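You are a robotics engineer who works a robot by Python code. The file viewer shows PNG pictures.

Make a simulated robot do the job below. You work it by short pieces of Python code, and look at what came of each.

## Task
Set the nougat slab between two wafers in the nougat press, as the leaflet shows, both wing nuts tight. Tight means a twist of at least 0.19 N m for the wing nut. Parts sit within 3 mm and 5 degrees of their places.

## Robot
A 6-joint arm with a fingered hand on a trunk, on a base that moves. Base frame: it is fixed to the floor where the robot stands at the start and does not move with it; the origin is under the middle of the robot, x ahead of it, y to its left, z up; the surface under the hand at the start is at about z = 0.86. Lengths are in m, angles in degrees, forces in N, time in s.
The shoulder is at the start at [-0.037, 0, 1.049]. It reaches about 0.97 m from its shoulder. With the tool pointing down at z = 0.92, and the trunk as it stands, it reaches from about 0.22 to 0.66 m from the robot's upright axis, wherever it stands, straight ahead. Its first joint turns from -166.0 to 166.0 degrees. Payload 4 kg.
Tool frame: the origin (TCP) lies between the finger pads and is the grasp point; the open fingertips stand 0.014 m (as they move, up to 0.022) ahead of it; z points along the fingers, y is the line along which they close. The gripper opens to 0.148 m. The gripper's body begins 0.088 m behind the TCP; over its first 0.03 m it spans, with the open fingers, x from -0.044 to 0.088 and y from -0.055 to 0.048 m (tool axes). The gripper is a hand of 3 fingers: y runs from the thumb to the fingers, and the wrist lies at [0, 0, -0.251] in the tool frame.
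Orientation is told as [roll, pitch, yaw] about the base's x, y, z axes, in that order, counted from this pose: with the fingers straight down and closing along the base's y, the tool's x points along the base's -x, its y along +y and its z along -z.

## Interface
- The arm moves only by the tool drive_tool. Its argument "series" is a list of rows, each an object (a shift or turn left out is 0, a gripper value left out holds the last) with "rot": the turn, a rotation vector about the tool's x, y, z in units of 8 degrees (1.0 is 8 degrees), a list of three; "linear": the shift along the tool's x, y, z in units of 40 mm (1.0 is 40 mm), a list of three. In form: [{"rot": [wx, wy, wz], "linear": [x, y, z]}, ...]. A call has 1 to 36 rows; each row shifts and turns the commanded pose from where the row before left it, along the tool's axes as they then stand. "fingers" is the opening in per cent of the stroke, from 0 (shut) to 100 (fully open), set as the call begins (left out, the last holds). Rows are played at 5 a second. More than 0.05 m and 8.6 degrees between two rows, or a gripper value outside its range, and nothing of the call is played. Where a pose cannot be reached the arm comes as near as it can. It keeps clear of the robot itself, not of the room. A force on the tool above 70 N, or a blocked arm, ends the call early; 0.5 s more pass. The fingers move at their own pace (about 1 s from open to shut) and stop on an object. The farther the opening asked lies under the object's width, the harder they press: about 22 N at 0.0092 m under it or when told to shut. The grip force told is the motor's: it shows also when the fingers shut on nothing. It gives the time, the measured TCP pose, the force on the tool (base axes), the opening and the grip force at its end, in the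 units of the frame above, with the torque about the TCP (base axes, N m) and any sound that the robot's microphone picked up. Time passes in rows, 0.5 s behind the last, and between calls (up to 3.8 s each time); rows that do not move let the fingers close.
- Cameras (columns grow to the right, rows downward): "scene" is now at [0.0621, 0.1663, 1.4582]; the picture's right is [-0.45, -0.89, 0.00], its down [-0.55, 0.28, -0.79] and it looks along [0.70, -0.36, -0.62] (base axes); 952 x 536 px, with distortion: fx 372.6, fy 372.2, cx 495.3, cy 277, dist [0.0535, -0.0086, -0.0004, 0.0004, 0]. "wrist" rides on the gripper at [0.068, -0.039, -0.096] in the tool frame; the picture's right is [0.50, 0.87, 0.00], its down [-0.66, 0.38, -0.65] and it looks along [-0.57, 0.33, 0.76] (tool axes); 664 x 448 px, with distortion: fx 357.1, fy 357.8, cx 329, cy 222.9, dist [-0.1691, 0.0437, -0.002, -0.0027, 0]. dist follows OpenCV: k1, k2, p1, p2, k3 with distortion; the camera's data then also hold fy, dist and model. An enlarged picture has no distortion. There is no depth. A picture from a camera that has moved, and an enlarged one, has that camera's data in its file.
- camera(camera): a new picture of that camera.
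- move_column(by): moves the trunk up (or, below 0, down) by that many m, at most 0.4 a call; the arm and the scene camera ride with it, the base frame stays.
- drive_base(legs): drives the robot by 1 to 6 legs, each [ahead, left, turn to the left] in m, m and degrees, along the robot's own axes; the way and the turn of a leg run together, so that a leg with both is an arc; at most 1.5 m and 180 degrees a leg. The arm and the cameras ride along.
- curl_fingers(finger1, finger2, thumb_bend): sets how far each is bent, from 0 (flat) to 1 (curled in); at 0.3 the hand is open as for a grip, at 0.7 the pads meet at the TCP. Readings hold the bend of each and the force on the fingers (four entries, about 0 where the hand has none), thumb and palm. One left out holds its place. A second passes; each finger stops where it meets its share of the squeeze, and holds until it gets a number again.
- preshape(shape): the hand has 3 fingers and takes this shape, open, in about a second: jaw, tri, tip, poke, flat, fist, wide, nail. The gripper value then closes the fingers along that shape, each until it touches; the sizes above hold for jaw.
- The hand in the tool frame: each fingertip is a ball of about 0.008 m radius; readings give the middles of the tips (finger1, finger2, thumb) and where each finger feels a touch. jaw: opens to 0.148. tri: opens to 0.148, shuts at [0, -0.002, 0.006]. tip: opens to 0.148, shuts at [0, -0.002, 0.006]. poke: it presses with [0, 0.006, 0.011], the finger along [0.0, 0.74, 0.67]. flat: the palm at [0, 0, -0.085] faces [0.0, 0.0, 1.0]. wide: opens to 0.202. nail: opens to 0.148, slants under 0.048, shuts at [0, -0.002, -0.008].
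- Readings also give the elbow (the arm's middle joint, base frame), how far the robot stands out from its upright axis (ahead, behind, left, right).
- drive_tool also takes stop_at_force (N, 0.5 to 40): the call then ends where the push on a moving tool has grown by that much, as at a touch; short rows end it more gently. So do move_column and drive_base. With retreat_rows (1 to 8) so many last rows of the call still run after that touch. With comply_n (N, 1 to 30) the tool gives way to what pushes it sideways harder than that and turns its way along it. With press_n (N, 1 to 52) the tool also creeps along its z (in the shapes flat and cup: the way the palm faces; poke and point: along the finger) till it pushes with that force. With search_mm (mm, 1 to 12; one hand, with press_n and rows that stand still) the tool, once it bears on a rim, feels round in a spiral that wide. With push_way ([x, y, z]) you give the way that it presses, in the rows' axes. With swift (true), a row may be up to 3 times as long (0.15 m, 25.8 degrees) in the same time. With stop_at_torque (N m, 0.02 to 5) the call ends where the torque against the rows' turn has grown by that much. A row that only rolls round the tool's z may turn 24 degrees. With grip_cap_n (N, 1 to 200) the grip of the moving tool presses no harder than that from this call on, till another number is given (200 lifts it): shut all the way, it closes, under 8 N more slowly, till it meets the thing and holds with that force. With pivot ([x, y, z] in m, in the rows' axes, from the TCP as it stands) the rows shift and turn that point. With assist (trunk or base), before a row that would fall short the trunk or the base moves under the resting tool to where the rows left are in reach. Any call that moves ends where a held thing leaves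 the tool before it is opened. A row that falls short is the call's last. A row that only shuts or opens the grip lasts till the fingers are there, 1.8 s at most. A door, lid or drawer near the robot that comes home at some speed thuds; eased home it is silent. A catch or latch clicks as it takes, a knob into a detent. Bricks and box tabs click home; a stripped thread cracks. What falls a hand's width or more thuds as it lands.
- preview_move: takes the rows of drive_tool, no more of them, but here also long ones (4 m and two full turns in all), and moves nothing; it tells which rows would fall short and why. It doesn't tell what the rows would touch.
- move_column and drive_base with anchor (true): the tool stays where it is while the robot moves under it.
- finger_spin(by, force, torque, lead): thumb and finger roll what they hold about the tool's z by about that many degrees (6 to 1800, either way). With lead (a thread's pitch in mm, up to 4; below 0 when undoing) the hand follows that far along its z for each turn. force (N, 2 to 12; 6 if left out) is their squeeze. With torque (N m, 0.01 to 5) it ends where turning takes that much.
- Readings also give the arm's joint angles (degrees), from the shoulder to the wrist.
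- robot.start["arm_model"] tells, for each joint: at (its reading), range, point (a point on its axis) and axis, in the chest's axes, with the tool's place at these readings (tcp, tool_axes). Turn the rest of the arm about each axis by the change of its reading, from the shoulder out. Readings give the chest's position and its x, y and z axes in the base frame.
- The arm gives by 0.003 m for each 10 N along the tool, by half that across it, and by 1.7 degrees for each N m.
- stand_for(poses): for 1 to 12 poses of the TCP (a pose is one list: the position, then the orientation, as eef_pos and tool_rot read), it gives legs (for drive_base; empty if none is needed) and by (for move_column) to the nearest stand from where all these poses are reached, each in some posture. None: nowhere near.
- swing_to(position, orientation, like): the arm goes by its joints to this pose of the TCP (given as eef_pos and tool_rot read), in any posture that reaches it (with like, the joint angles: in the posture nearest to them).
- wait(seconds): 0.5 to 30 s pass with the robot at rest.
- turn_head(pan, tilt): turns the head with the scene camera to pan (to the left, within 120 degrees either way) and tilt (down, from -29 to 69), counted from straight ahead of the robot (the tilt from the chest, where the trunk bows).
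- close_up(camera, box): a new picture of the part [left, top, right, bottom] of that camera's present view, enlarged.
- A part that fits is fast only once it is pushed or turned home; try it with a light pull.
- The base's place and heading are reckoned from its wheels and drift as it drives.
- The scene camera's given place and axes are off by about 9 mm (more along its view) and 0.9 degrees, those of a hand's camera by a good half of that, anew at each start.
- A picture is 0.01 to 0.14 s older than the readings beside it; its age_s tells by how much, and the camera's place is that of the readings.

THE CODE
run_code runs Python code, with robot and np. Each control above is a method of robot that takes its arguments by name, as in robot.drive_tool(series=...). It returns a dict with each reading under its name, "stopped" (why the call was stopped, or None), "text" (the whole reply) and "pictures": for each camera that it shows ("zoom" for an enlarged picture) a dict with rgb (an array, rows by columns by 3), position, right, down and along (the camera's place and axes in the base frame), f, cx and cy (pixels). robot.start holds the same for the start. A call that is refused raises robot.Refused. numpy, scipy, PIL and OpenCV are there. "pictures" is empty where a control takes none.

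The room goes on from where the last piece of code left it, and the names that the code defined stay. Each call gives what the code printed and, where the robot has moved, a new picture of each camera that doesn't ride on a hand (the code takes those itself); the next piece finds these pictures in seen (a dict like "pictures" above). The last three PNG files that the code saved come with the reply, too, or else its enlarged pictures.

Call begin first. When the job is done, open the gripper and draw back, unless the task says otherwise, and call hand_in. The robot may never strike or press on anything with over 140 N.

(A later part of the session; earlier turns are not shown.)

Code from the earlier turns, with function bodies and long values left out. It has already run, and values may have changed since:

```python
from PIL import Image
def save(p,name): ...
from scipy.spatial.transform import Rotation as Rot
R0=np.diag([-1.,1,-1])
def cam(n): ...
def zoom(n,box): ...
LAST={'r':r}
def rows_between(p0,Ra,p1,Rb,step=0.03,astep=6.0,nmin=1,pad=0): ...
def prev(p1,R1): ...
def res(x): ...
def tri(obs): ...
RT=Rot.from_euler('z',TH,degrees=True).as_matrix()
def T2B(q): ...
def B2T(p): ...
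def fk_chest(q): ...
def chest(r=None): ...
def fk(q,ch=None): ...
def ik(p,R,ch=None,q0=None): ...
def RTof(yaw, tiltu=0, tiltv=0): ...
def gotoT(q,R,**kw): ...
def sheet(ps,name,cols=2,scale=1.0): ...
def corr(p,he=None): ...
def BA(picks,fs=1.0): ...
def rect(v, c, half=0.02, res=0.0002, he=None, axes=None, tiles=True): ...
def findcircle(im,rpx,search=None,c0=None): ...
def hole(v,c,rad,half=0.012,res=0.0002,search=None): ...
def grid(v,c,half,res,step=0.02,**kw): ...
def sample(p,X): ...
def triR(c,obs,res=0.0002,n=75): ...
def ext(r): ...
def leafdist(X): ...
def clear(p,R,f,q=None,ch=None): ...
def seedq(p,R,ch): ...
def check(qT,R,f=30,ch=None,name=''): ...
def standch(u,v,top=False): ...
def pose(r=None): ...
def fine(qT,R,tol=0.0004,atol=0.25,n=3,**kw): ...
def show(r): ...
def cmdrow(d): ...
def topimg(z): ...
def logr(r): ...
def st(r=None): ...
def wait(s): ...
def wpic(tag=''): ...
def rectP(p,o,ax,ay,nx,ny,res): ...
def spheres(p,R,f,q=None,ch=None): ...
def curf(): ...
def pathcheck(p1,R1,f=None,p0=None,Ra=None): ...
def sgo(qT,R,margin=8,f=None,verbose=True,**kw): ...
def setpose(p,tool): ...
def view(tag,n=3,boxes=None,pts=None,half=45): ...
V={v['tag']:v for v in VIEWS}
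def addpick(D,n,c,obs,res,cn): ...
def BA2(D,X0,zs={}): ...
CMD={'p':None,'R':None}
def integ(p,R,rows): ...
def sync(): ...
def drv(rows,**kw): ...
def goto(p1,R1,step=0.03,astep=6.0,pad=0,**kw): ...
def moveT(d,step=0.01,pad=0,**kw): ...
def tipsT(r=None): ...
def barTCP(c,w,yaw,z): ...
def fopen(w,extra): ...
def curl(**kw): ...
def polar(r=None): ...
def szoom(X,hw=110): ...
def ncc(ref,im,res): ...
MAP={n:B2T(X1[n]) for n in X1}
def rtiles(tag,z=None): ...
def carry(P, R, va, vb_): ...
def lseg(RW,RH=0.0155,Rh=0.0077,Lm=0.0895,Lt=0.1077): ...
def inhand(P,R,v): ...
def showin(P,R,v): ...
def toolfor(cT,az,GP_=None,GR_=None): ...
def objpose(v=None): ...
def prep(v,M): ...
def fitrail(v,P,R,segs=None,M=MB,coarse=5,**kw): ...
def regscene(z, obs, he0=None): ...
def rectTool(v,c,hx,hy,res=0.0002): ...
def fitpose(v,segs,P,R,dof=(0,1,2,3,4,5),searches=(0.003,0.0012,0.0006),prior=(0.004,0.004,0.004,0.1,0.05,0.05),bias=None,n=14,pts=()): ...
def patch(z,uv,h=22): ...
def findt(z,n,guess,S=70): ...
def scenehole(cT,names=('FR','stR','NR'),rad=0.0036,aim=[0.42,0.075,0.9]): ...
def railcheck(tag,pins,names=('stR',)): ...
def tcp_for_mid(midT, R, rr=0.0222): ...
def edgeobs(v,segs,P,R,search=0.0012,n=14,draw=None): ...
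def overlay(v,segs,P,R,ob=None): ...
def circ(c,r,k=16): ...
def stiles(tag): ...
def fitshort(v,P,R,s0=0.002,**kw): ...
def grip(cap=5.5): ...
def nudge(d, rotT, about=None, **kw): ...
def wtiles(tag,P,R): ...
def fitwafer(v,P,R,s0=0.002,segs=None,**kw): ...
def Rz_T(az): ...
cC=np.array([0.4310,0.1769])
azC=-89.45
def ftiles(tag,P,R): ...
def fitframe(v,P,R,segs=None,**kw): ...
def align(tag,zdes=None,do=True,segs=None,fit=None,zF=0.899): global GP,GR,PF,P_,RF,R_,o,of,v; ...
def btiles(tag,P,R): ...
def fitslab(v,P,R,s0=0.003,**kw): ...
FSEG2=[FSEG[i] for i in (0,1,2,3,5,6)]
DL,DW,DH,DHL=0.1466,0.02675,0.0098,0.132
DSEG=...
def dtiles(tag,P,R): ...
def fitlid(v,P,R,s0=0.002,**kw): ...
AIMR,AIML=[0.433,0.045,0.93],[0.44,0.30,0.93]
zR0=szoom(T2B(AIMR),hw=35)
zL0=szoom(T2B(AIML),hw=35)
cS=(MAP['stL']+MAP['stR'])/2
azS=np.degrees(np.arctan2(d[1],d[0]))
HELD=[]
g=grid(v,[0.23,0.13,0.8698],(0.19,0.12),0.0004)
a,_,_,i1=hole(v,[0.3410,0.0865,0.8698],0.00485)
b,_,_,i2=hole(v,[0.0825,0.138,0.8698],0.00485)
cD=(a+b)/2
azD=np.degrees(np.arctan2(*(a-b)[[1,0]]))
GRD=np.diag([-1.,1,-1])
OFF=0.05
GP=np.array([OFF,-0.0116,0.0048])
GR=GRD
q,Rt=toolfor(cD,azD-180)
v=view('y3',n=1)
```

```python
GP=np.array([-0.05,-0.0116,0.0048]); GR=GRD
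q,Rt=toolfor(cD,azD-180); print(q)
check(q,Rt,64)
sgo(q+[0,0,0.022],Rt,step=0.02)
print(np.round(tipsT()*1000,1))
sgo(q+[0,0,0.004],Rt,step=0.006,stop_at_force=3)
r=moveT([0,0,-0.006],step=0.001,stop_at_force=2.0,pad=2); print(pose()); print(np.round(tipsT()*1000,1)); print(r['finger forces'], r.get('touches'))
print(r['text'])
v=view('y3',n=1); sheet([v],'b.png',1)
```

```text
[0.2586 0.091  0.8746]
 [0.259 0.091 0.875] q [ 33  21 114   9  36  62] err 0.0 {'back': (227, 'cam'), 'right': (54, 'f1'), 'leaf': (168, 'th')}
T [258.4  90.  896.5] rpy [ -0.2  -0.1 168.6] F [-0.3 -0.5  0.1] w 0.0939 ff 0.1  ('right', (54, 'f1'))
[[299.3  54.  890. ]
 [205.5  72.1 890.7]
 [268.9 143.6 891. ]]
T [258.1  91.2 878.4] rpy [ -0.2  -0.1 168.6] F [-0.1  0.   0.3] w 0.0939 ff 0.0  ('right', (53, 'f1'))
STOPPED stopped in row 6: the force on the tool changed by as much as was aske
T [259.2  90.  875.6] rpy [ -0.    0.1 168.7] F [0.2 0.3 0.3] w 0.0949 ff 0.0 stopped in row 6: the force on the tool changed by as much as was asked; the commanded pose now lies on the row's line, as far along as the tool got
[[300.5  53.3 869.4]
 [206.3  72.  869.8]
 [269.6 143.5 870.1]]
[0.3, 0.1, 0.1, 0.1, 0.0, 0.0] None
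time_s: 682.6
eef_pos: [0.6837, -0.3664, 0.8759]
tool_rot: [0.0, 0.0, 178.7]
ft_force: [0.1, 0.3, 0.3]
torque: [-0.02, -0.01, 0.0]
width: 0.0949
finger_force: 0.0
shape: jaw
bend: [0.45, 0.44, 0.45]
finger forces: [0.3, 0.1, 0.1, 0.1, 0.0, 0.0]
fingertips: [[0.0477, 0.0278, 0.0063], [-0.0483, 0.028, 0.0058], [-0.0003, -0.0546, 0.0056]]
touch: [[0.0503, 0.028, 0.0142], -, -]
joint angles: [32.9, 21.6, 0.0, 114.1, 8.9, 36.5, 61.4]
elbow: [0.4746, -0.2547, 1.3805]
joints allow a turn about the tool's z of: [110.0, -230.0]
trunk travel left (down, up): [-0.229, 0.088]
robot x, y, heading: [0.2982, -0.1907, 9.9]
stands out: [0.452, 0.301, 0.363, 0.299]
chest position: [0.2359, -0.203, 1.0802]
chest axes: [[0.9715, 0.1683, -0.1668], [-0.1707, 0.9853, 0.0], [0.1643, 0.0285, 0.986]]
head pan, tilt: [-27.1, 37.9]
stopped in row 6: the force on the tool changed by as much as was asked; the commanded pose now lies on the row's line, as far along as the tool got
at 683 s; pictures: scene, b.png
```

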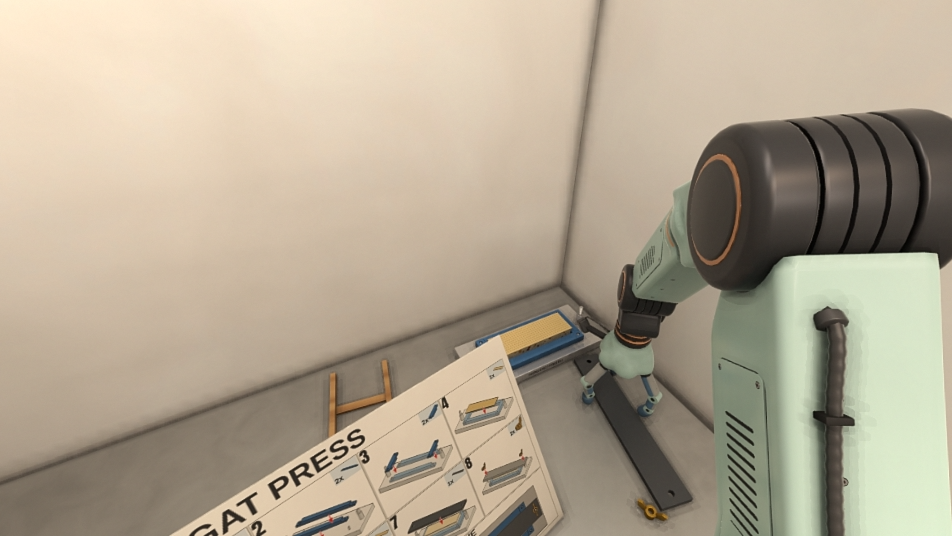

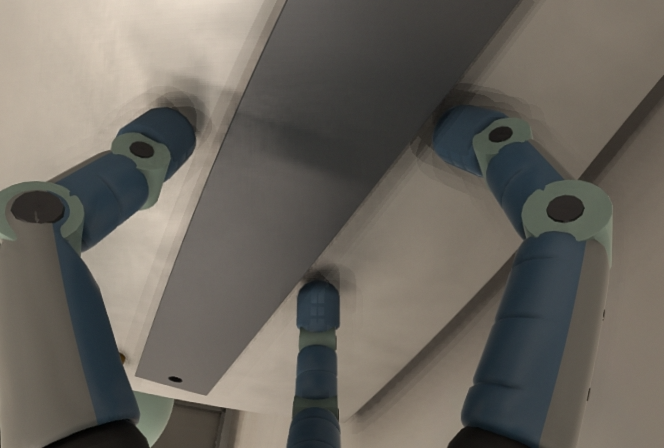

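```python
def info(r=None):
    r=r or LAST['r']; return pose(r)+' ffs %s tz %s'%([r['finger forces'][i] for i in (0,1,4)],np.round(tipsT(r)[:,2]*1000,1))
moveT([0,0,-0.001],step=0.001,pad=2); print(info())
for f in (60,57,54.5,52,49.5):
    r=drv([{'linear':[0,0,0]}]*1,fingers=f,grip_cap_n=9); print(f,info(),r.get('touch'))
v=view('y4',n=1); sheet([v],'b.png',1)
```

```text
T [258.6  91.  875.2] rpy [ -0.   -0.  168.6] F [-0.3 -0.1  3.3] w 0.0949 ff 0.0  ffs [1.3, 1.2, 0.0] tz [868.9 869.5 869.7]
60 T [259.2  90.7 875.7] rpy [  0.    0.1 168.6] F [ 0.5 -0.1  2.8] w 0.0891 ff 0.1  ffs [1.6, 1.7, 0.1] tz [870.2 869.6 870. ] [[0.0467, 0.0273, 0.0149], [-0.0472, 0.0255, 0.0152], None]
57 T [259.3  90.7 875.7] rpy [  0.    0.1 168.6] F [-0.2  0.   3.5] w 0.0843 ff 0.0  ffs [1.5, 1.8, 0.0] tz [869.  869.5 869.4] [[0.0437, 0.0251, 0.0153], [-0.0444, 0.0246, 0.0147], None]
54.5 T [258.7  91.1 874.9] rpy [ -0.1  -0.1 168.7] F [-0.3 -0.2  3.7] w 0.0807 ff 0.0  ffs [1.4, 1.8, 0.1] tz [868.5 868.9 868.7] [[0.0452, 0.0207, 0.0149], [-0.044, 0.0203, 0.0149], None]
52 T [258.4  90.6 875. ] rpy [ -0.1  -0.1 168.6] F [0.2 0.7 3.3] w 0.0768 ff 0.0  ffs [1.6, 1.8, 0.1] tz [868.3 869.8 869.1] [[0.0402, 0.0225, 0.0147], [-0.0406, 0.023, 0.0152], None]
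49.5 T [259.   90.3 874.9] rpy [ -0.1   0.  168.6] F [ 1.  -1.1  1.6] w 0.0700 ff 1.1  ffs [3.1, 2.8, 3.9] tz [870.1 870.  869.3] [[0.0343, 0.015, 0.008], [-0.0343, 0.0145, 0.0059], [0.0, -0.0394, 0.0056]]
at 688 s; pictures: scene, b.png
```

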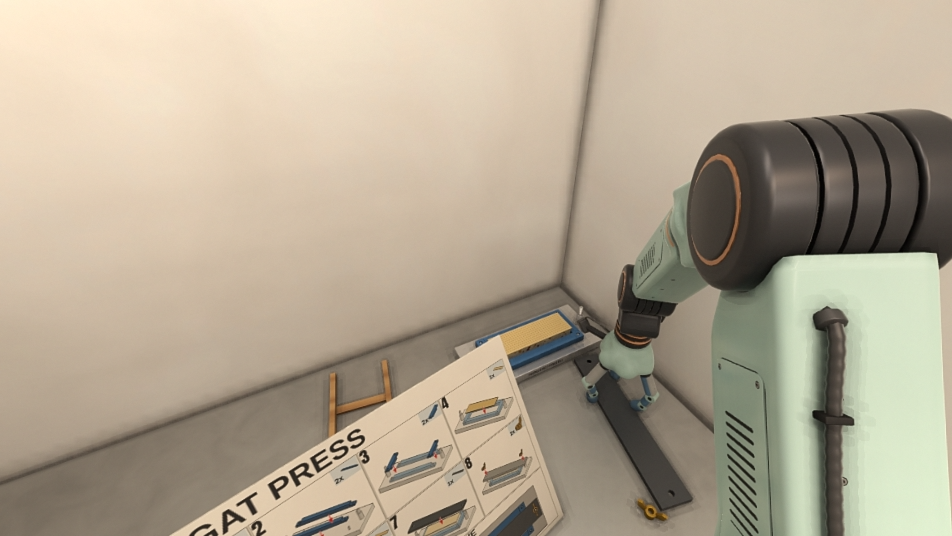

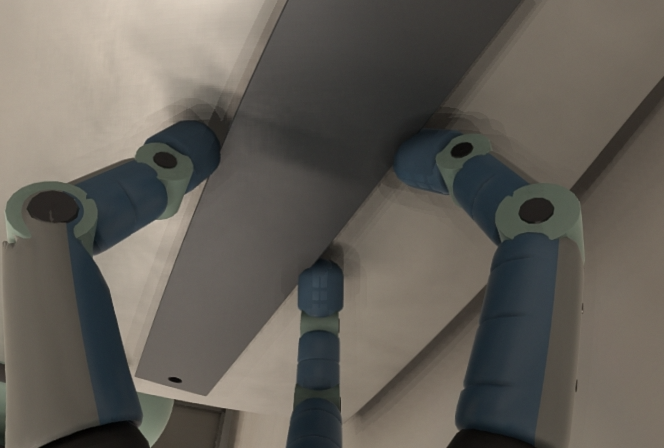

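```python
r=drv([{'linear':[0,0,0]}]*2,fingers=55); print(info())
def toolrot(rv,about_tool,**kw):
    # rotate by rv (deg, tool axes) about a tool-frame point
    R=CMD['R']; a=CMD['p']+R@np.array(about_tool); dR=Rot.from_rotvec(R@np.radians(rv)).as_matrix()
    kw.setdefault('step',0.001); kw.setdefault('astep',0.5)
    return goto(a+dR@(CMD['p']-a),dR@R,**kw)
for i in range(4):
    r=toolrot([-0.4,0,0],[0,0.024,0.014],pad=1); print(info(),r.get('touch')[2])
    if r['finger forces'][4]>2.0: break
```

```text
T [258.4  90.2 874.5] rpy [ -0.1  -0.  168.6] F [-0.6 -0.1  0.6] w 0.0787 ff 0.2  ffs [0.7, 0.3, 0.0] tz [869.5 870.  868.9]
T [259.2  91.1 874.7] rpy [  0.4   0.  168.7] F [-0.1  0.2  3.5] w 0.0784 ff 0.1  ffs [3.0, 0.0, 0.2] tz [869.9 870.4 868.7] [0.0005, -0.0525, 0.0145]
T [258.3  91.2 874.4] rpy [  0.9   0.1 168.6] F [ 0.6 -0.6  3. ] w 0.0791 ff 0.1  ffs [2.3, 0.0, 0.0] tz [869.5 870.3 868.4] None
T [258.5  91.4 874.8] rpy [  0.8   0.  168.6] F [1.2 0.3 2.6] w 0.0790 ff 0.1  ffs [0.0, 0.0, 3.0] tz [868.9 870.7 868.3] [-0.0004, -0.0533, 0.0142]
at 691 s; pictures: scene
```

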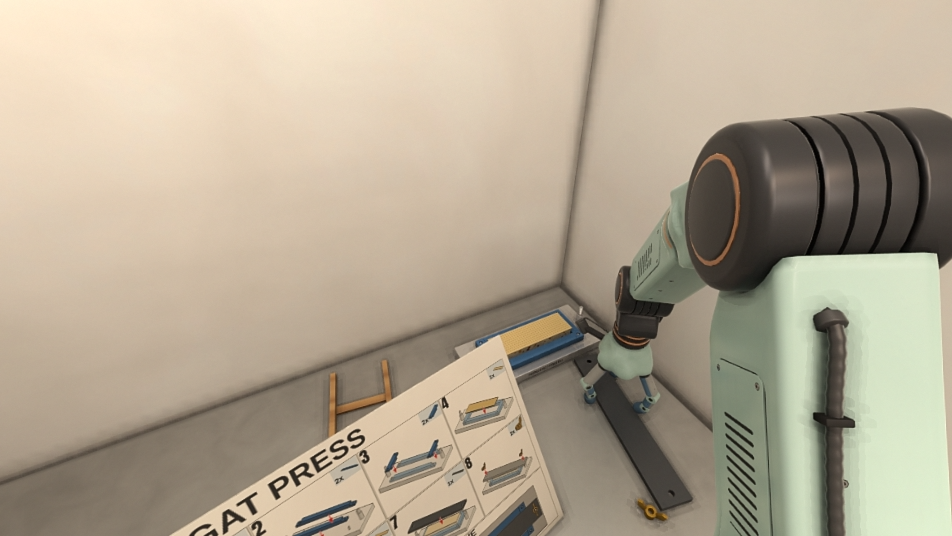

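```python
r=toolrot([0.25,0,0],[0,-0.048,0.014],pad=1); print(info())
moveT([0,0,-0.001],step=0.001,pad=2); print(info())
for f in (52,49.5):
    r=drv([{'linear':[0,0,0]}]*1,fingers=f,grip_cap_n=9); print(f,info(),r.get('touch'))
r=drv([{'linear':[0,0,0]}]*2,fingers=44,grip_cap_n=9); print(info(),r.get('touch'),r['fingertips'])
```

```text
T [258.5  92.1 874.8] rpy [  0.7  -0.  168.6] F [0.5 0.1 2.6] w 0.0788 ff 0.0  ffs [0.3, 0.0, 2.8] tz [868.8 870.6 868.5]
T [258.1  91.4 874.2] rpy [  0.6   0.  168.6] F [ 0.2 -0.2  4.7] w 0.0788 ff 0.1  ffs [2.6, 0.0, 1.4] tz [869.1 869.9 867.8]
52 T [258.4  92.2 874.9] rpy [  0.7   0.  168.7] F [0.6 0.2 6.2] w 0.0778 ff 0.1  ffs [0.7, 1.2, 6.0] tz [869.7 869.4 868.6] [[0.0417, 0.0184, 0.0099], [-0.0421, 0.0187, 0.0105], [0.0004, -0.0515, 0.0144]]
49.5 T [257.9  91.1 874.4] rpy [  0.5  -0.1 168.6] F [-0.7  0.4  5.3] w 0.0717 ff 0.1  ffs [1.8, 1.8, 6.9] tz [869.2 869.4 868. ] [[0.0361, 0.0156, 0.0102], [-0.0353, 0.0157, 0.0097], [0.0003, -0.0464, 0.0109]]
T [258.1  91.3 874.3] rpy [  0.5  -0.1 168.6] F [-1.4 -0.3  5.2] w 0.0685 ff 7.7  ffs [5.3, 5.6, 14.4] tz [869.7 869.5 866.7] [[0.0322, 0.0137, 0.0058], [-0.032, 0.0143, 0.0056], [-0.0004, -0.0424, 0.0092]] [[0.0325, 0.0202, 0.0048], [-0.032, 0.0197, 0.005], [0.0003, -0.0446, 0.0073]]
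at 695 s; pictures: scene
```

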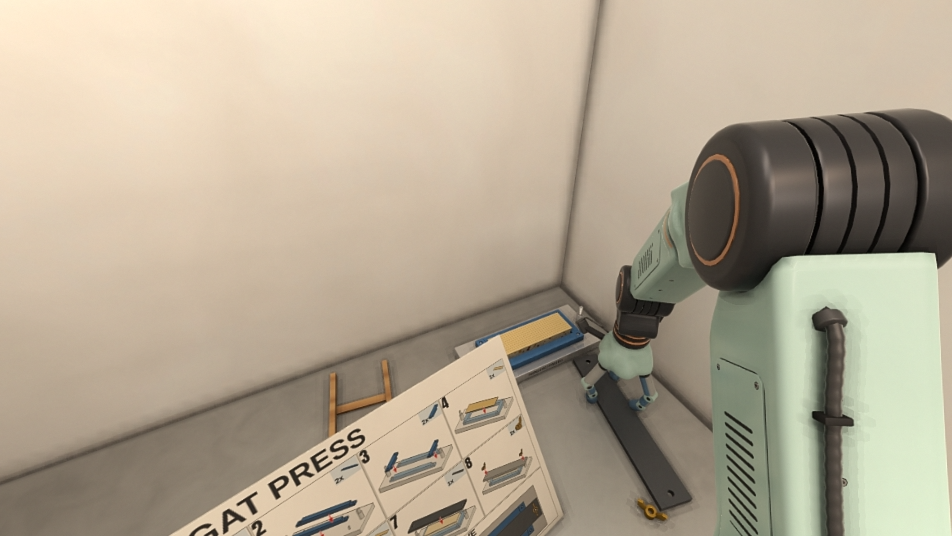

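```python
p,Rt=st()
Pm=B2T(p+Rt@np.array([-0.05,-0.0123,0.005])); Pm[2]=0.8698
# keep the along-axis position from the vision fit
ax=np.array([np.cos(np.radians(azD)),np.sin(np.radians(azD)),0]); Pm=Pm+ax*((cD-Pm)@ax); print(Pm,cD)
RD0=RT@Rot.from_euler('z',azD-180,degrees=True).as_matrix()
GP=Rt.T@(T2B(Pm)-p); GR=Rt.T@RD0; print(GP)
def lidtool(c,az,tilt,lift=0.0):
    # lid flat centre c (T), direction az (far end), tilted about its near bottom edge
    Ra=Rot.from_euler('z',az,degrees=True).as_matrix(); Rtl=Rot.from_rotvec(np.radians([0,-tilt,0])).as_matrix()
    e=np.array(c)+Ra@np.array([-DL,0,-DH]); Pc=e+Ra@Rtl@np.array([DL,0,DH])+[0,0,lift]
    Ro=RT@Ra@Rtl@Rot.from_euler('z',180,degrees=True).as_matrix(); R_=Ro@GR.T
    return T2B(Pc)-R_@GP,R_
keys=[lidtool(Pm,azD,0.0,0.001),lidtool(Pm,azD,1.2,0.0012),lidtool(Pm,azD+1,2.2,0.0012),lidtool(Pm,-5,4.2,0.0012),lidtool(Pm,0.5,5.9,0.0012),lidtool(Pm+[0.019,0,0],0.5,5.9,0.0012)]
rows=[];a=(CMD['p'],CMD['R'])
for k in keys:
    rows+=rows_between(*a,*k,step=0.004,astep=2.0); a=k; check(B2T(k[0]),k[1],50)
print(len(rows))
r=drv(rows+[{'linear':[0,0,0]}],stop_at_force=12); print(info(),r.get('touch'),r['fingertips'],r.get('sound'))
z=szoom(T2B([0.33,0.11,0.88]),80); w=cam('wrist'); sheet([z],'a.png',1); sheet([w],'b.png',1)
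```

```text
[0.212  0.113  0.8698] [0.2118 0.1122 0.8698]
[-0.0496 -0.0123  0.0045]
 [0.258 0.091 0.875] q [ 32  21 115   8  36  63] err 0.0 {'back': (228, 'cam'), 'right': (56, 'f1'), 'leaf': (170, 'th')}
 [0.258 0.091 0.88 ] q [ 33  20 116   9  35  62] err 0.0 {'back': (230, 'cam'), 'right': (57, 'f1'), 'leaf': (168, 'th')}
 [0.258 0.092 0.883] q [ 33  19 116  10  34  60] err 0.0 {'back': (232, 'cam'), 'right': (58, 'f1'), 'leaf': (166, 'th')}
 [0.259 0.097 0.89 ] q [ 33  18 118  12  33  52] err 0.0 {'back': (239, 'cam'), 'right': (68, 'f1'), 'leaf': (157, 'th')}
 [0.259 0.101 0.896] q [ 33  16 119  15  32  44] err 0.0 {'back': (245, 'cam'), 'right': (71, 'wrist'), 'leaf': (149, 'th')}
 [0.278 0.101 0.896] q [ 32  18 116  14  33  46] err 0.0 {'back': (226, 'cam'), 'right': (71, 'wrist'), 'leaf': (158, 'th')}
15
T [277.4 101.1 894.4] rpy [   0.5    5.9 -179.3] F [ 0.5 -0.1 -3.2] w 0.0684 ff 7.6  ffs [5.5, 5.4, 11.0] tz [891.7 885.7 887.9] [[0.0327, 0.0129, 0.0065], [-0.0331, 0.013, 0.0064], [0.0, -0.0413, 0.0054]] [[0.0328, 0.0189, 0.0063], [-0.0326, 0.0191, 0.0056], [-0.0001, -0.046, 0.0061]] None
at 699 s; pictures: scene, a.png, b.png
```

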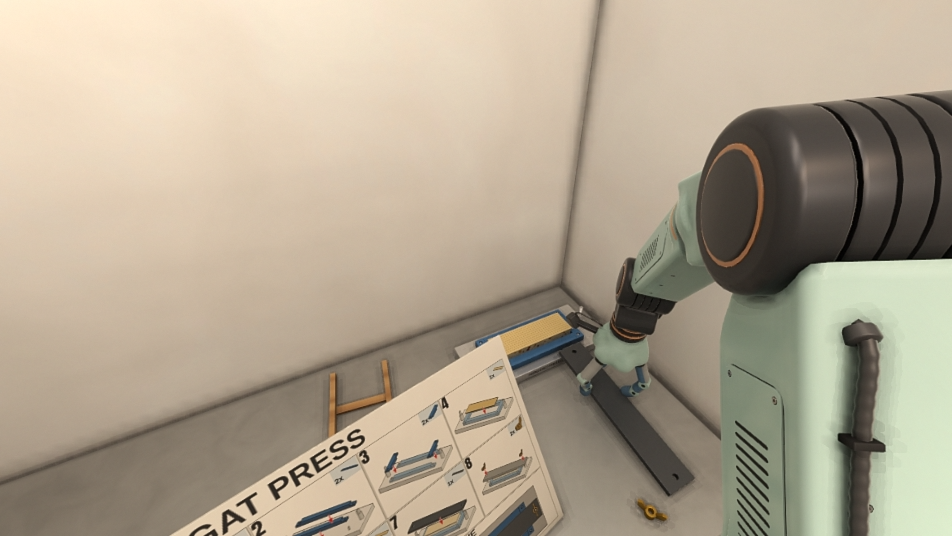

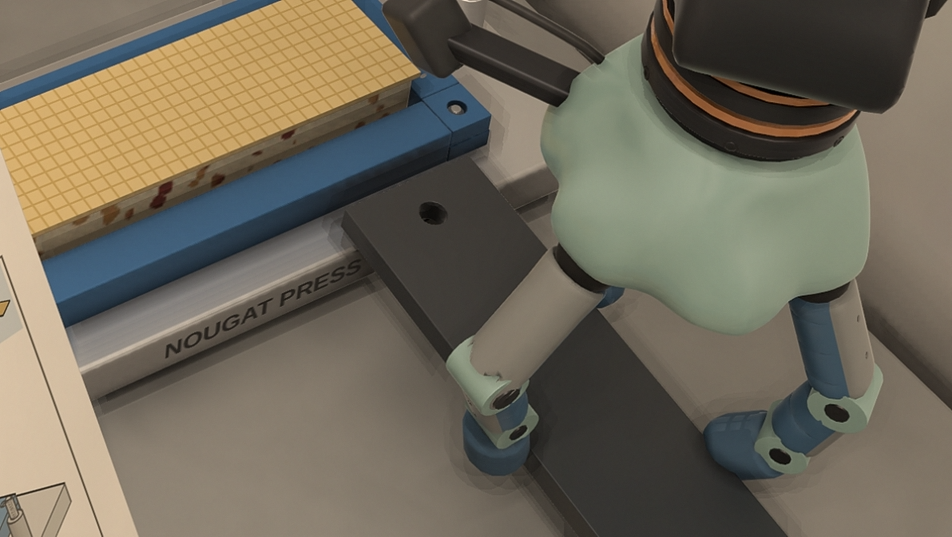

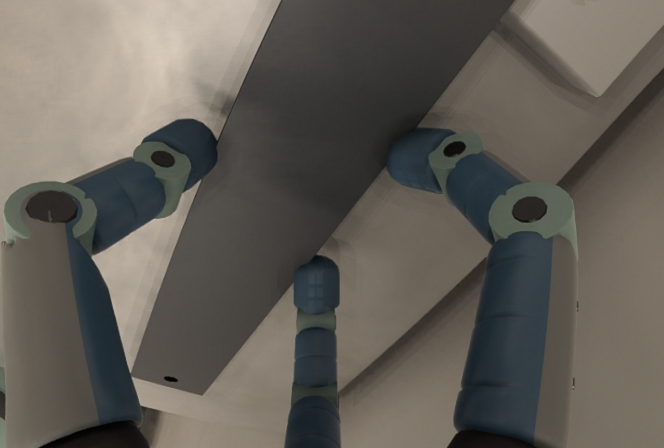

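```python
for t,l in ((5.0,0.001),(4.75,0.0005),(4.7,0.0)):
    k=lidtool(Pm+[0.019,0,0],0.5,t,l); r=goto(*k,step=0.0015,astep=0.4,pad=2); print(t,info(),r.get('mean force'))
    if r['ft_force'][2]>-0.7: break
if r['ft_force'][2]>-1.5:
    r=drv([{'linear':[0,0,0]}]*3,fingers=62); print(info(),r.get('sound'))
z=szoom(T2B([0.33,0.11,0.88]),80); sheet([z],'a.png',1)
```

```text
5.0 T [278.9 101.4 892.3] rpy [   0.3    5.  -179.3] F [ 0.1  1.  -3.1] w 0.0684 ff 7.8  ffs [5.4, 5.4, 11.0] tz [889.  883.9 886. ] [0.37, 0.21, -2.98]
4.75 T [278.  100.7 891.2] rpy [   0.6    4.5 -179.8] F [-0.9  0.4  0.2] w 0.0684 ff 7.6  ffs [5.0, 5.8, 11.3] tz [887.6 883.3 884.6] [-0.25, -0.5, -1.5]
T [278.1 100.9 891.2] rpy [   0.5    4.5 -179.8] F [ 0.3 -0.2  0.3] w 0.0918 ff 0.1  ffs [0.0, 0.1, 0.0] tz [888.  882.3 884.6] None
at 702 s; pictures: scene, a.png
```

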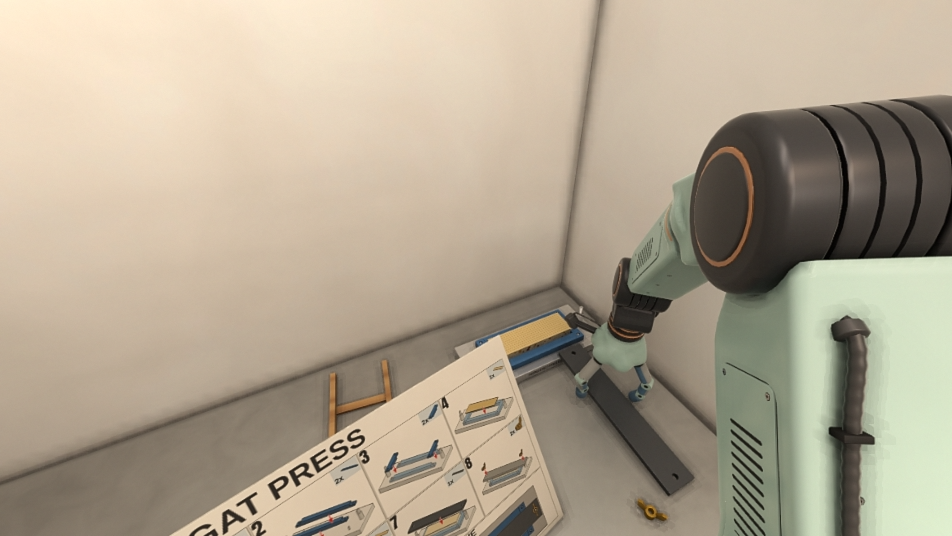

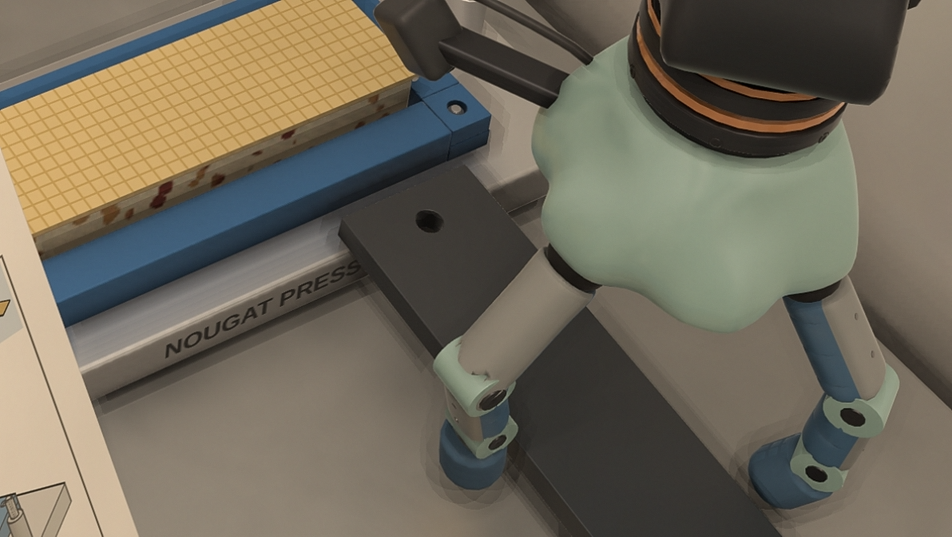

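```python
moveT([0,0,0.03],step=0.01)
sgo([0.215,0.15,0.985],RTof(-160),f=85,step=0.025)
wait(0.5)
v=view('y5',n=3)
zR1=szoom(AIMR,35); zL1=szoom(AIML,35)
sheet([zR0,zR1,zL0,zL1],'a.png',2,0.7)
Image.fromarray(grid(v,[0.24,0.12,0.8815],(0.19,0.10),0.0004)).save('b.png')
print(zR0['position'],zR1['position'])
```

```text
T [216.2 151.  985.5] rpy [  -0.    -0.1 -159.9] F [ 0.4 -0.6  0.3] w 0.1242 ff 0.1  ('right', (78, 'f2'))
[ 0.3297 -0.0171  1.4863] [ 0.3295 -0.017   1.4863]
at 705 s; pictures: scene, a.png, b.png
```

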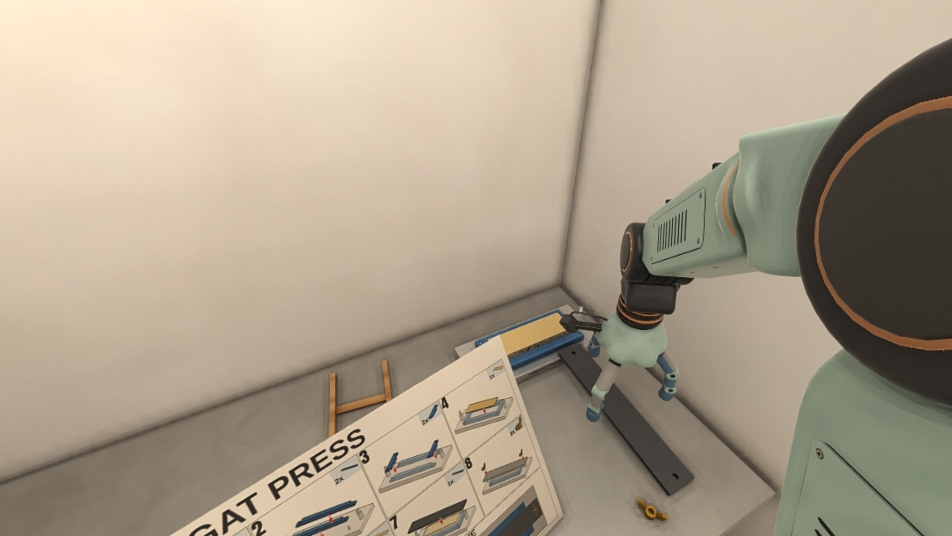

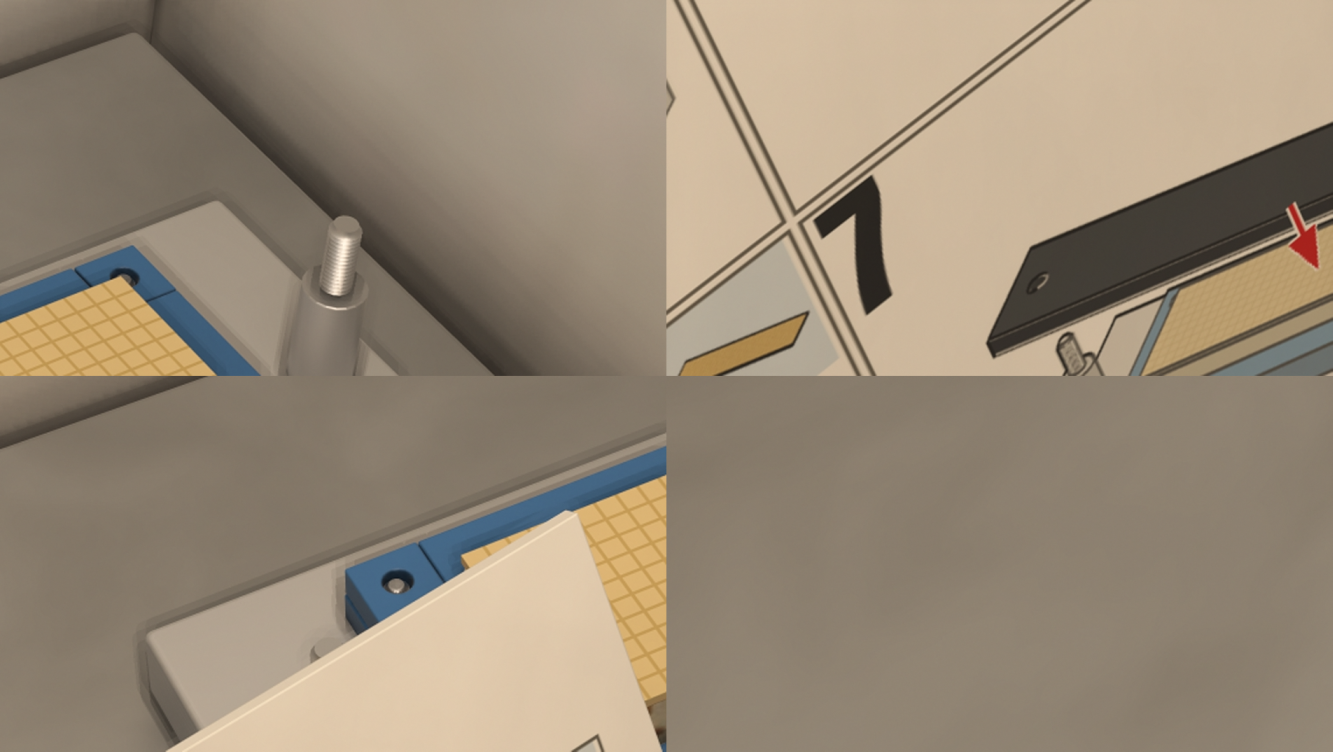

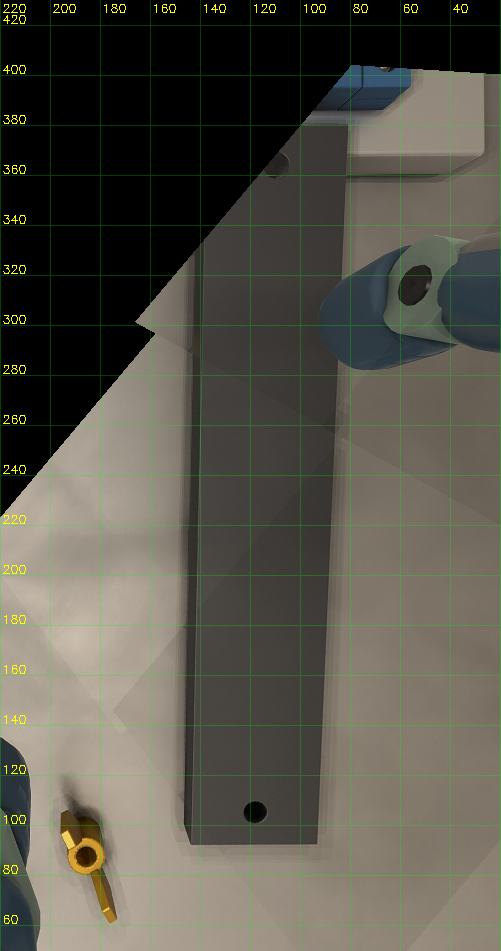

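```python
zR1=szoom(T2B(AIMR),35); zL1=szoom(T2B(AIML),35)
sheet([zR0,zR1,zL0,zL1],'a.png',2,0.7)
def ramp(c,az,tilt):
    Ra=Rot.from_euler('z',az,degrees=True).as_matrix(); Rtl=Rot.from_rotvec(np.radians([0,-tilt,0])).as_matrix()
    e=np.array(c)+Ra@np.array([-DL,0,-DH]); Pc=e+Ra@Rtl@np.array([DL,0,DH])
    return T2B(Pc),RT@Ra@Rtl@Rot.from_euler('z',180,degrees=True).as_matrix()
P,R=ramp(Pm+[0.019,0,0],0.3,4.75)
SEG=[([-0.08,-0.02675,0],[0.142,-0.02675,0],30),([-0.03,0.02675,0],[0.142,0.02675,0],24),([-0.142,0.02675,0],[-0.1,0.02675,0],10),([0.1466,-0.02375,0],[0.1466,0.02375,0],12),([-0.1466,0.01,0],[-0.1466,0.025,0],6)]+DSEG[6:]
v=V['y5']; prep(v,np.eye(3))
P,R,o=fitpose(v,SEG,P,R,dof=(0,1,5),searches=(0.002,0.001)); print(B2T(P),o['per'][:5])
P,R,o=fitpose(v,SEG,P,R,searches=(0.0008,0.0005)); print(B2T(P),Rot.from_matrix(RT.T@R).as_euler('xyz',degrees=True),o['per'][:5],np.std(o['res']))
PD,RD=P,R
ov=overlay(v,SEG,P,R); print(type(ov))
sheet(ov if isinstance(ov,list) else [ov],'b.png',3 if isinstance(ov,list) else 1,0.6 if isinstance(ov,list) else 1)
```

```text
[0.2278 0.1143 0.8818] [(30, 0.07), (24, -0.04), (10, -0.05), (12, -0.01), (5, -0.14)]
[0.2281 0.1141 0.8814] [  -0.1196    4.5246 -179.6889] [(30, 0.0), (24, -0.01), (10, 0.01), (12, -0.03), (6, -0.0)] 0.03680450443060929
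<class 'list'>
at 705 s; pictures: a.png, b.png
```

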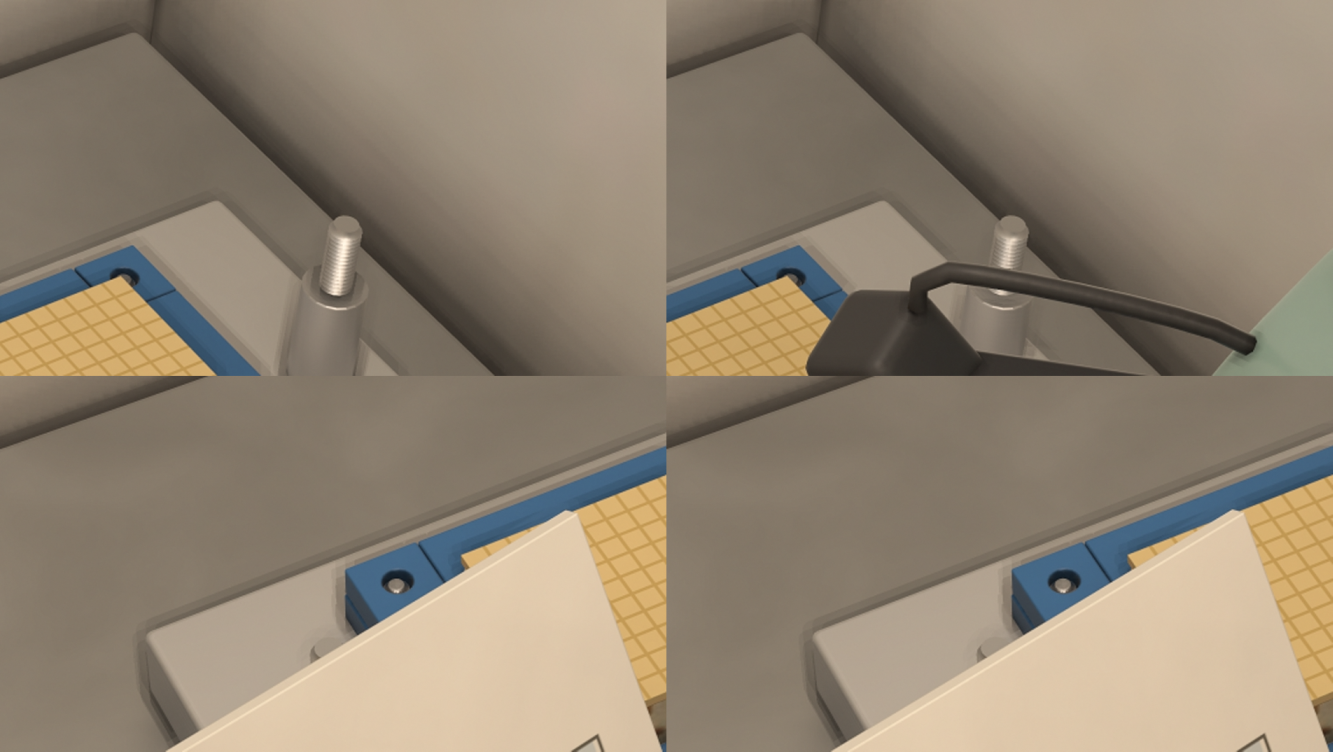

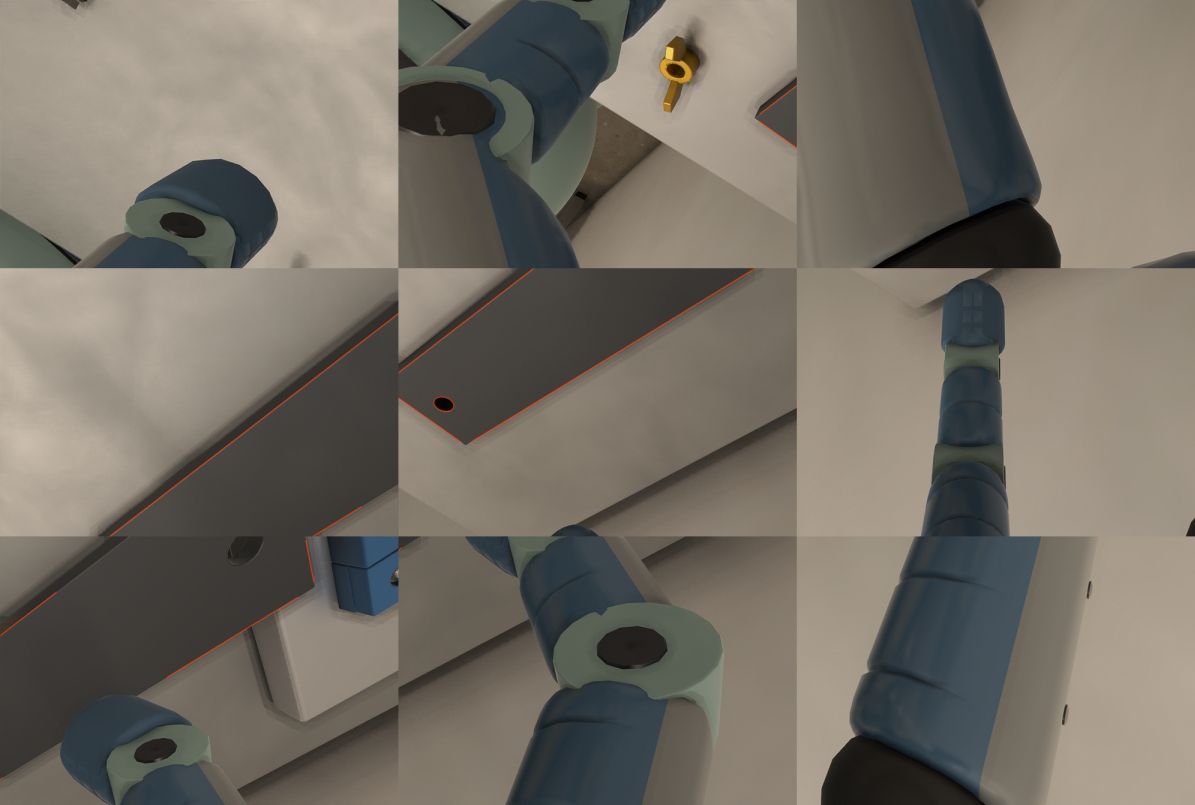

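```python
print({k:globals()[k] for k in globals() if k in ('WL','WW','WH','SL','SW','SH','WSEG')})
GP=np.array([0,-0.0118,0.0003]); GR=GRD
Rg=RD@GR.T; pg=PD-Rg@GP; qg=B2T(pg); print(qg,Rot.from_matrix(RT.T@Rg@R0).as_euler('xyz',degrees=True))
check(qg,Rg,63)
up=-RT.T@Rg[:,2]
sgo(qg+up*0.05,Rg,f=63,step=0.02)
sgo(qg+up*0.02,Rg,step=0.015); print(np.round(tipsT()*1000,1))
sgo(qg,Rg,step=0.004,stop_at_force=2.5); 
sgo(qg,Rg,step=0.004); print(info())
v=view('y6',n=3); P,R,o=fitlid(v,PD,RD); print(showin(P,R,v),o['per'][:6]); sheet([v],'b.png',1)
z=szoom(T2B([0.23,0.11,0.88]),70); sheet([z],'a.png',1)
```

```text
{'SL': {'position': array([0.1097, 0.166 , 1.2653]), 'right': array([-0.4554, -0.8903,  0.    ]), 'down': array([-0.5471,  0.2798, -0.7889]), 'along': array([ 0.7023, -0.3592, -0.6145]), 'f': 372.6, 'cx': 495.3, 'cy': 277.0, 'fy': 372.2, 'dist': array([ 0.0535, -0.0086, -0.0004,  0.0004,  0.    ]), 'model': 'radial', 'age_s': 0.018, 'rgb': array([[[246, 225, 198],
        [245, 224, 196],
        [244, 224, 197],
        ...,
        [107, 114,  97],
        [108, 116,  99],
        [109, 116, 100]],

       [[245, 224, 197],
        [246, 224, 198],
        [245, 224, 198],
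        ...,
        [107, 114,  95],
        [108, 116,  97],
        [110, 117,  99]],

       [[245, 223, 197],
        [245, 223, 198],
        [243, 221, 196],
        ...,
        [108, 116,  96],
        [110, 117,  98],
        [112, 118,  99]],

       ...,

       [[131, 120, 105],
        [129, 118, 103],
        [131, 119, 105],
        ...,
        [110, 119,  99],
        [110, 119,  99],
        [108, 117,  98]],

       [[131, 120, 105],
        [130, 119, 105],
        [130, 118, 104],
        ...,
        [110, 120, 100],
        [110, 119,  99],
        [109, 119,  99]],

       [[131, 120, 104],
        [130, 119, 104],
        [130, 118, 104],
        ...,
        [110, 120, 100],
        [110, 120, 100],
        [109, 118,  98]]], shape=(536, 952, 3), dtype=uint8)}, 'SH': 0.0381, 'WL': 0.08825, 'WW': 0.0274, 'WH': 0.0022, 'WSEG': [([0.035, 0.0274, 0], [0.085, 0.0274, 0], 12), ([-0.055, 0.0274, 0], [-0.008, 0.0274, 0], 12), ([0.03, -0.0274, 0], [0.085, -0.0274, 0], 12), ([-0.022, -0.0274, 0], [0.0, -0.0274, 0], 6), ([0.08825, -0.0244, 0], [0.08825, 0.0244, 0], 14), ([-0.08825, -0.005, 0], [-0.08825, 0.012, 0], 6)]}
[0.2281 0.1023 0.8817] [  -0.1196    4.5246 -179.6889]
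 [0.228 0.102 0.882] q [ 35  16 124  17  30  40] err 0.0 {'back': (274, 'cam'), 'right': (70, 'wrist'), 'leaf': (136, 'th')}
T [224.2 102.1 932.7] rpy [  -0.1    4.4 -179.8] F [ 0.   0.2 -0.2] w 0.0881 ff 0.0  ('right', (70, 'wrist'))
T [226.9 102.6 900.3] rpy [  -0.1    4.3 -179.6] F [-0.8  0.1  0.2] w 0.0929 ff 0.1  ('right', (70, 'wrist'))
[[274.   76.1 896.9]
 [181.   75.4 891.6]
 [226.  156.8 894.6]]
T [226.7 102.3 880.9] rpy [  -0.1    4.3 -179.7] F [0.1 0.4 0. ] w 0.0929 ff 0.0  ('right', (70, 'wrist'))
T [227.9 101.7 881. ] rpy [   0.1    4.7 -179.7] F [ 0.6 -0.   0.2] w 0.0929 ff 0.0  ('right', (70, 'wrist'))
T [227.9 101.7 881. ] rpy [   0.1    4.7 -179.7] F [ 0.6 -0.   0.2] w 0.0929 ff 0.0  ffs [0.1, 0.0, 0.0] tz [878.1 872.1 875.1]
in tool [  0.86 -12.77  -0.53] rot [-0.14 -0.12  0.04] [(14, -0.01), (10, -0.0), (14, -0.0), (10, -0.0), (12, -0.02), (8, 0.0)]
at 709 s; pictures: scene, b.png, a.png
```

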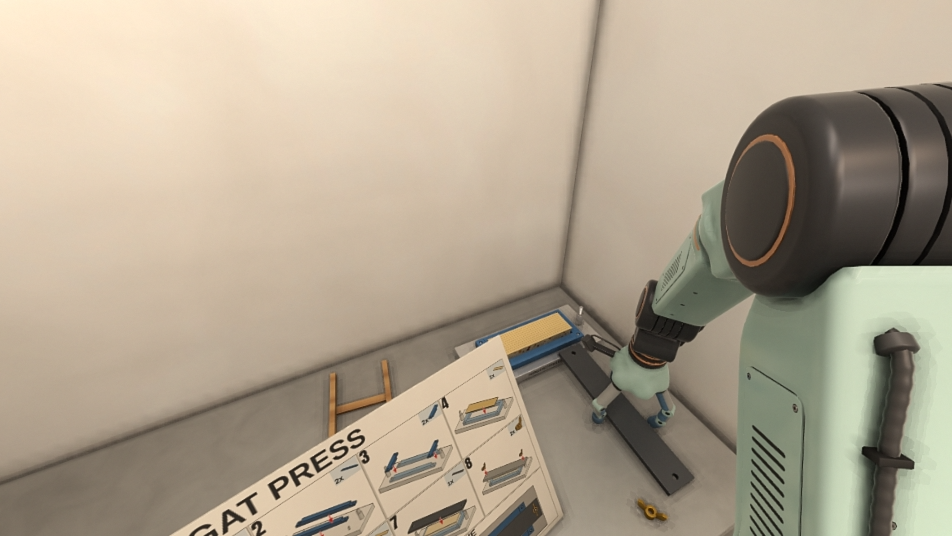

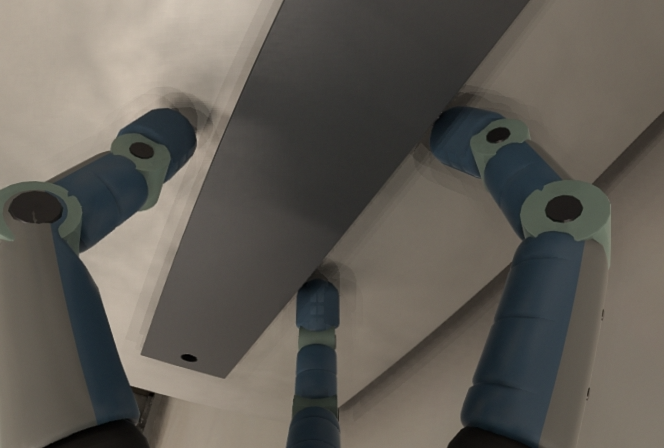

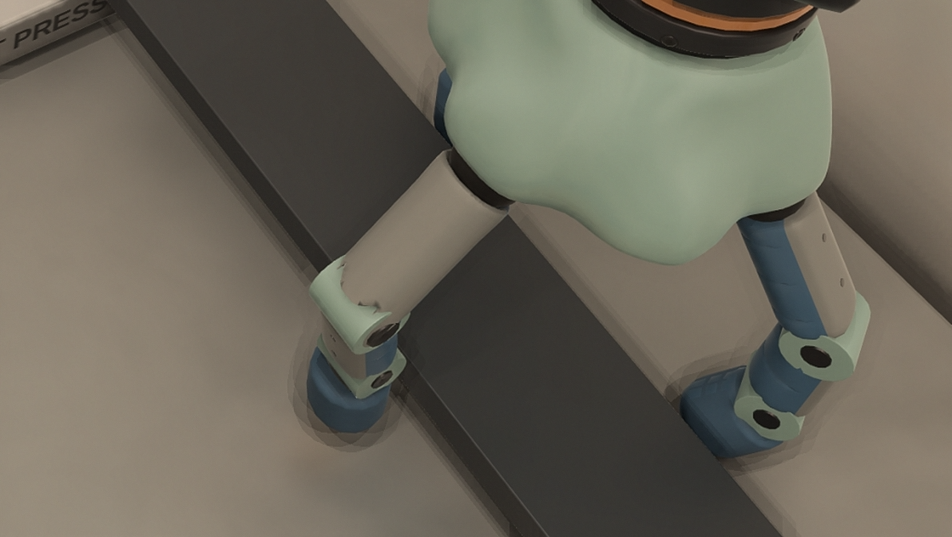

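```python
goto(CMD['p']+CMD['R']@np.array([0.0005,-0.0008,-0.0005]),CMD['R'],step=0.001,pad=1)
for f in (58,54.5,52,49.5):
    r=drv([{'linear':[0,0,0]}]*1,fingers=f,grip_cap_n=10); print(f,info(),r.get('touch'),r['fingertips'])
r=drv([{'linear':[0,0,0]}]*3,fingers=42,grip_cap_n=11); print(info(),r.get('touch'),r['fingertips'])
v=view('y7',n=3); P,R,o=fitlid(v,PD,RD); print(showin(P,R,v),o['per'][:6]); sheet([v],'b.png',1)
z=szoom(T2B([0.23,0.11,0.88]),70); sheet([z],'a.png',1)
```

```text
58 T [228.5 102.3 882.4] rpy [   0.2    4.8 -179.7] F [ 0.2 -0.5  0.1] w 0.0846 ff 0.1  ffs [0.0, 0.0, 0.0] tz [880.3 872.4 876. ] None [[0.0429, 0.0254, 0.0057], [-0.0437, 0.0247, 0.0064], [0.0, -0.0512, 0.0062]]
54.5 T [228.4 102.3 882.4] rpy [   0.2    4.8 -179.7] F [0.1 0.2 0.3] w 0.0798 ff 0.1  ffs [0.0, 0.0, 0.0] tz [880.3 872.7 876.3] None [[0.0412, 0.0243, 0.0056], [-0.0418, 0.0239, 0.0063], [0.0003, -0.048, 0.006]]
52 T [228.4 102.3 882.4] rpy [   0.2    4.8 -179.7] F [ 1.1  0.  -0.4] w 0.0762 ff 0.0  ffs [0.0, 0.1, 0.1] tz [879.8 873.4 876.4] None [[0.0392, 0.0234, 0.0059], [-0.0389, 0.0235, 0.0058], [0.0004, -0.0471, 0.0059]]
49.5 T [228.4 102.2 882.4] rpy [   0.2    4.8 -179.7] F [-0.3 -0.8  0.4] w 0.0711 ff 1.9  ffs [1.6, 1.7, 3.0] tz [880.2 874.2 877. ] [[0.0352, 0.0146, 0.0043], [-0.0354, 0.0152, 0.005], [-0.0001, -0.0386, 0.0057]] [[0.0353, 0.0217, 0.0052], [-0.0349, 0.0217, 0.0053], [0.0001, -0.045, 0.0053]]
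T [228.1 102.3 881.6] rpy [   0.1    4.7 -179.7] F [ 0.4 -1.2 -0.4] w 0.0671 ff 11.8  ffs [7.2, 7.0, 13.2] tz [879.6 873.8 875.4] [[0.0318, 0.0147, 0.0054], [-0.0311, 0.0156, 0.0038], [-0.0003, -0.039, 0.0063]] [[0.032, 0.0208, 0.0047], [-0.0313, 0.02, 0.0053], [-0.0003, -0.0444, 0.0061]]
in tool [  0.29 -12.3    0.23] rot [-0.11 -0.12  0.01] [(14, -0.0), (10, -0.01), (14, -0.0), (9, -0.01), (12, -0.02), (8, 0.01)]
at 715 s; pictures: scene, b.png, a.png
```

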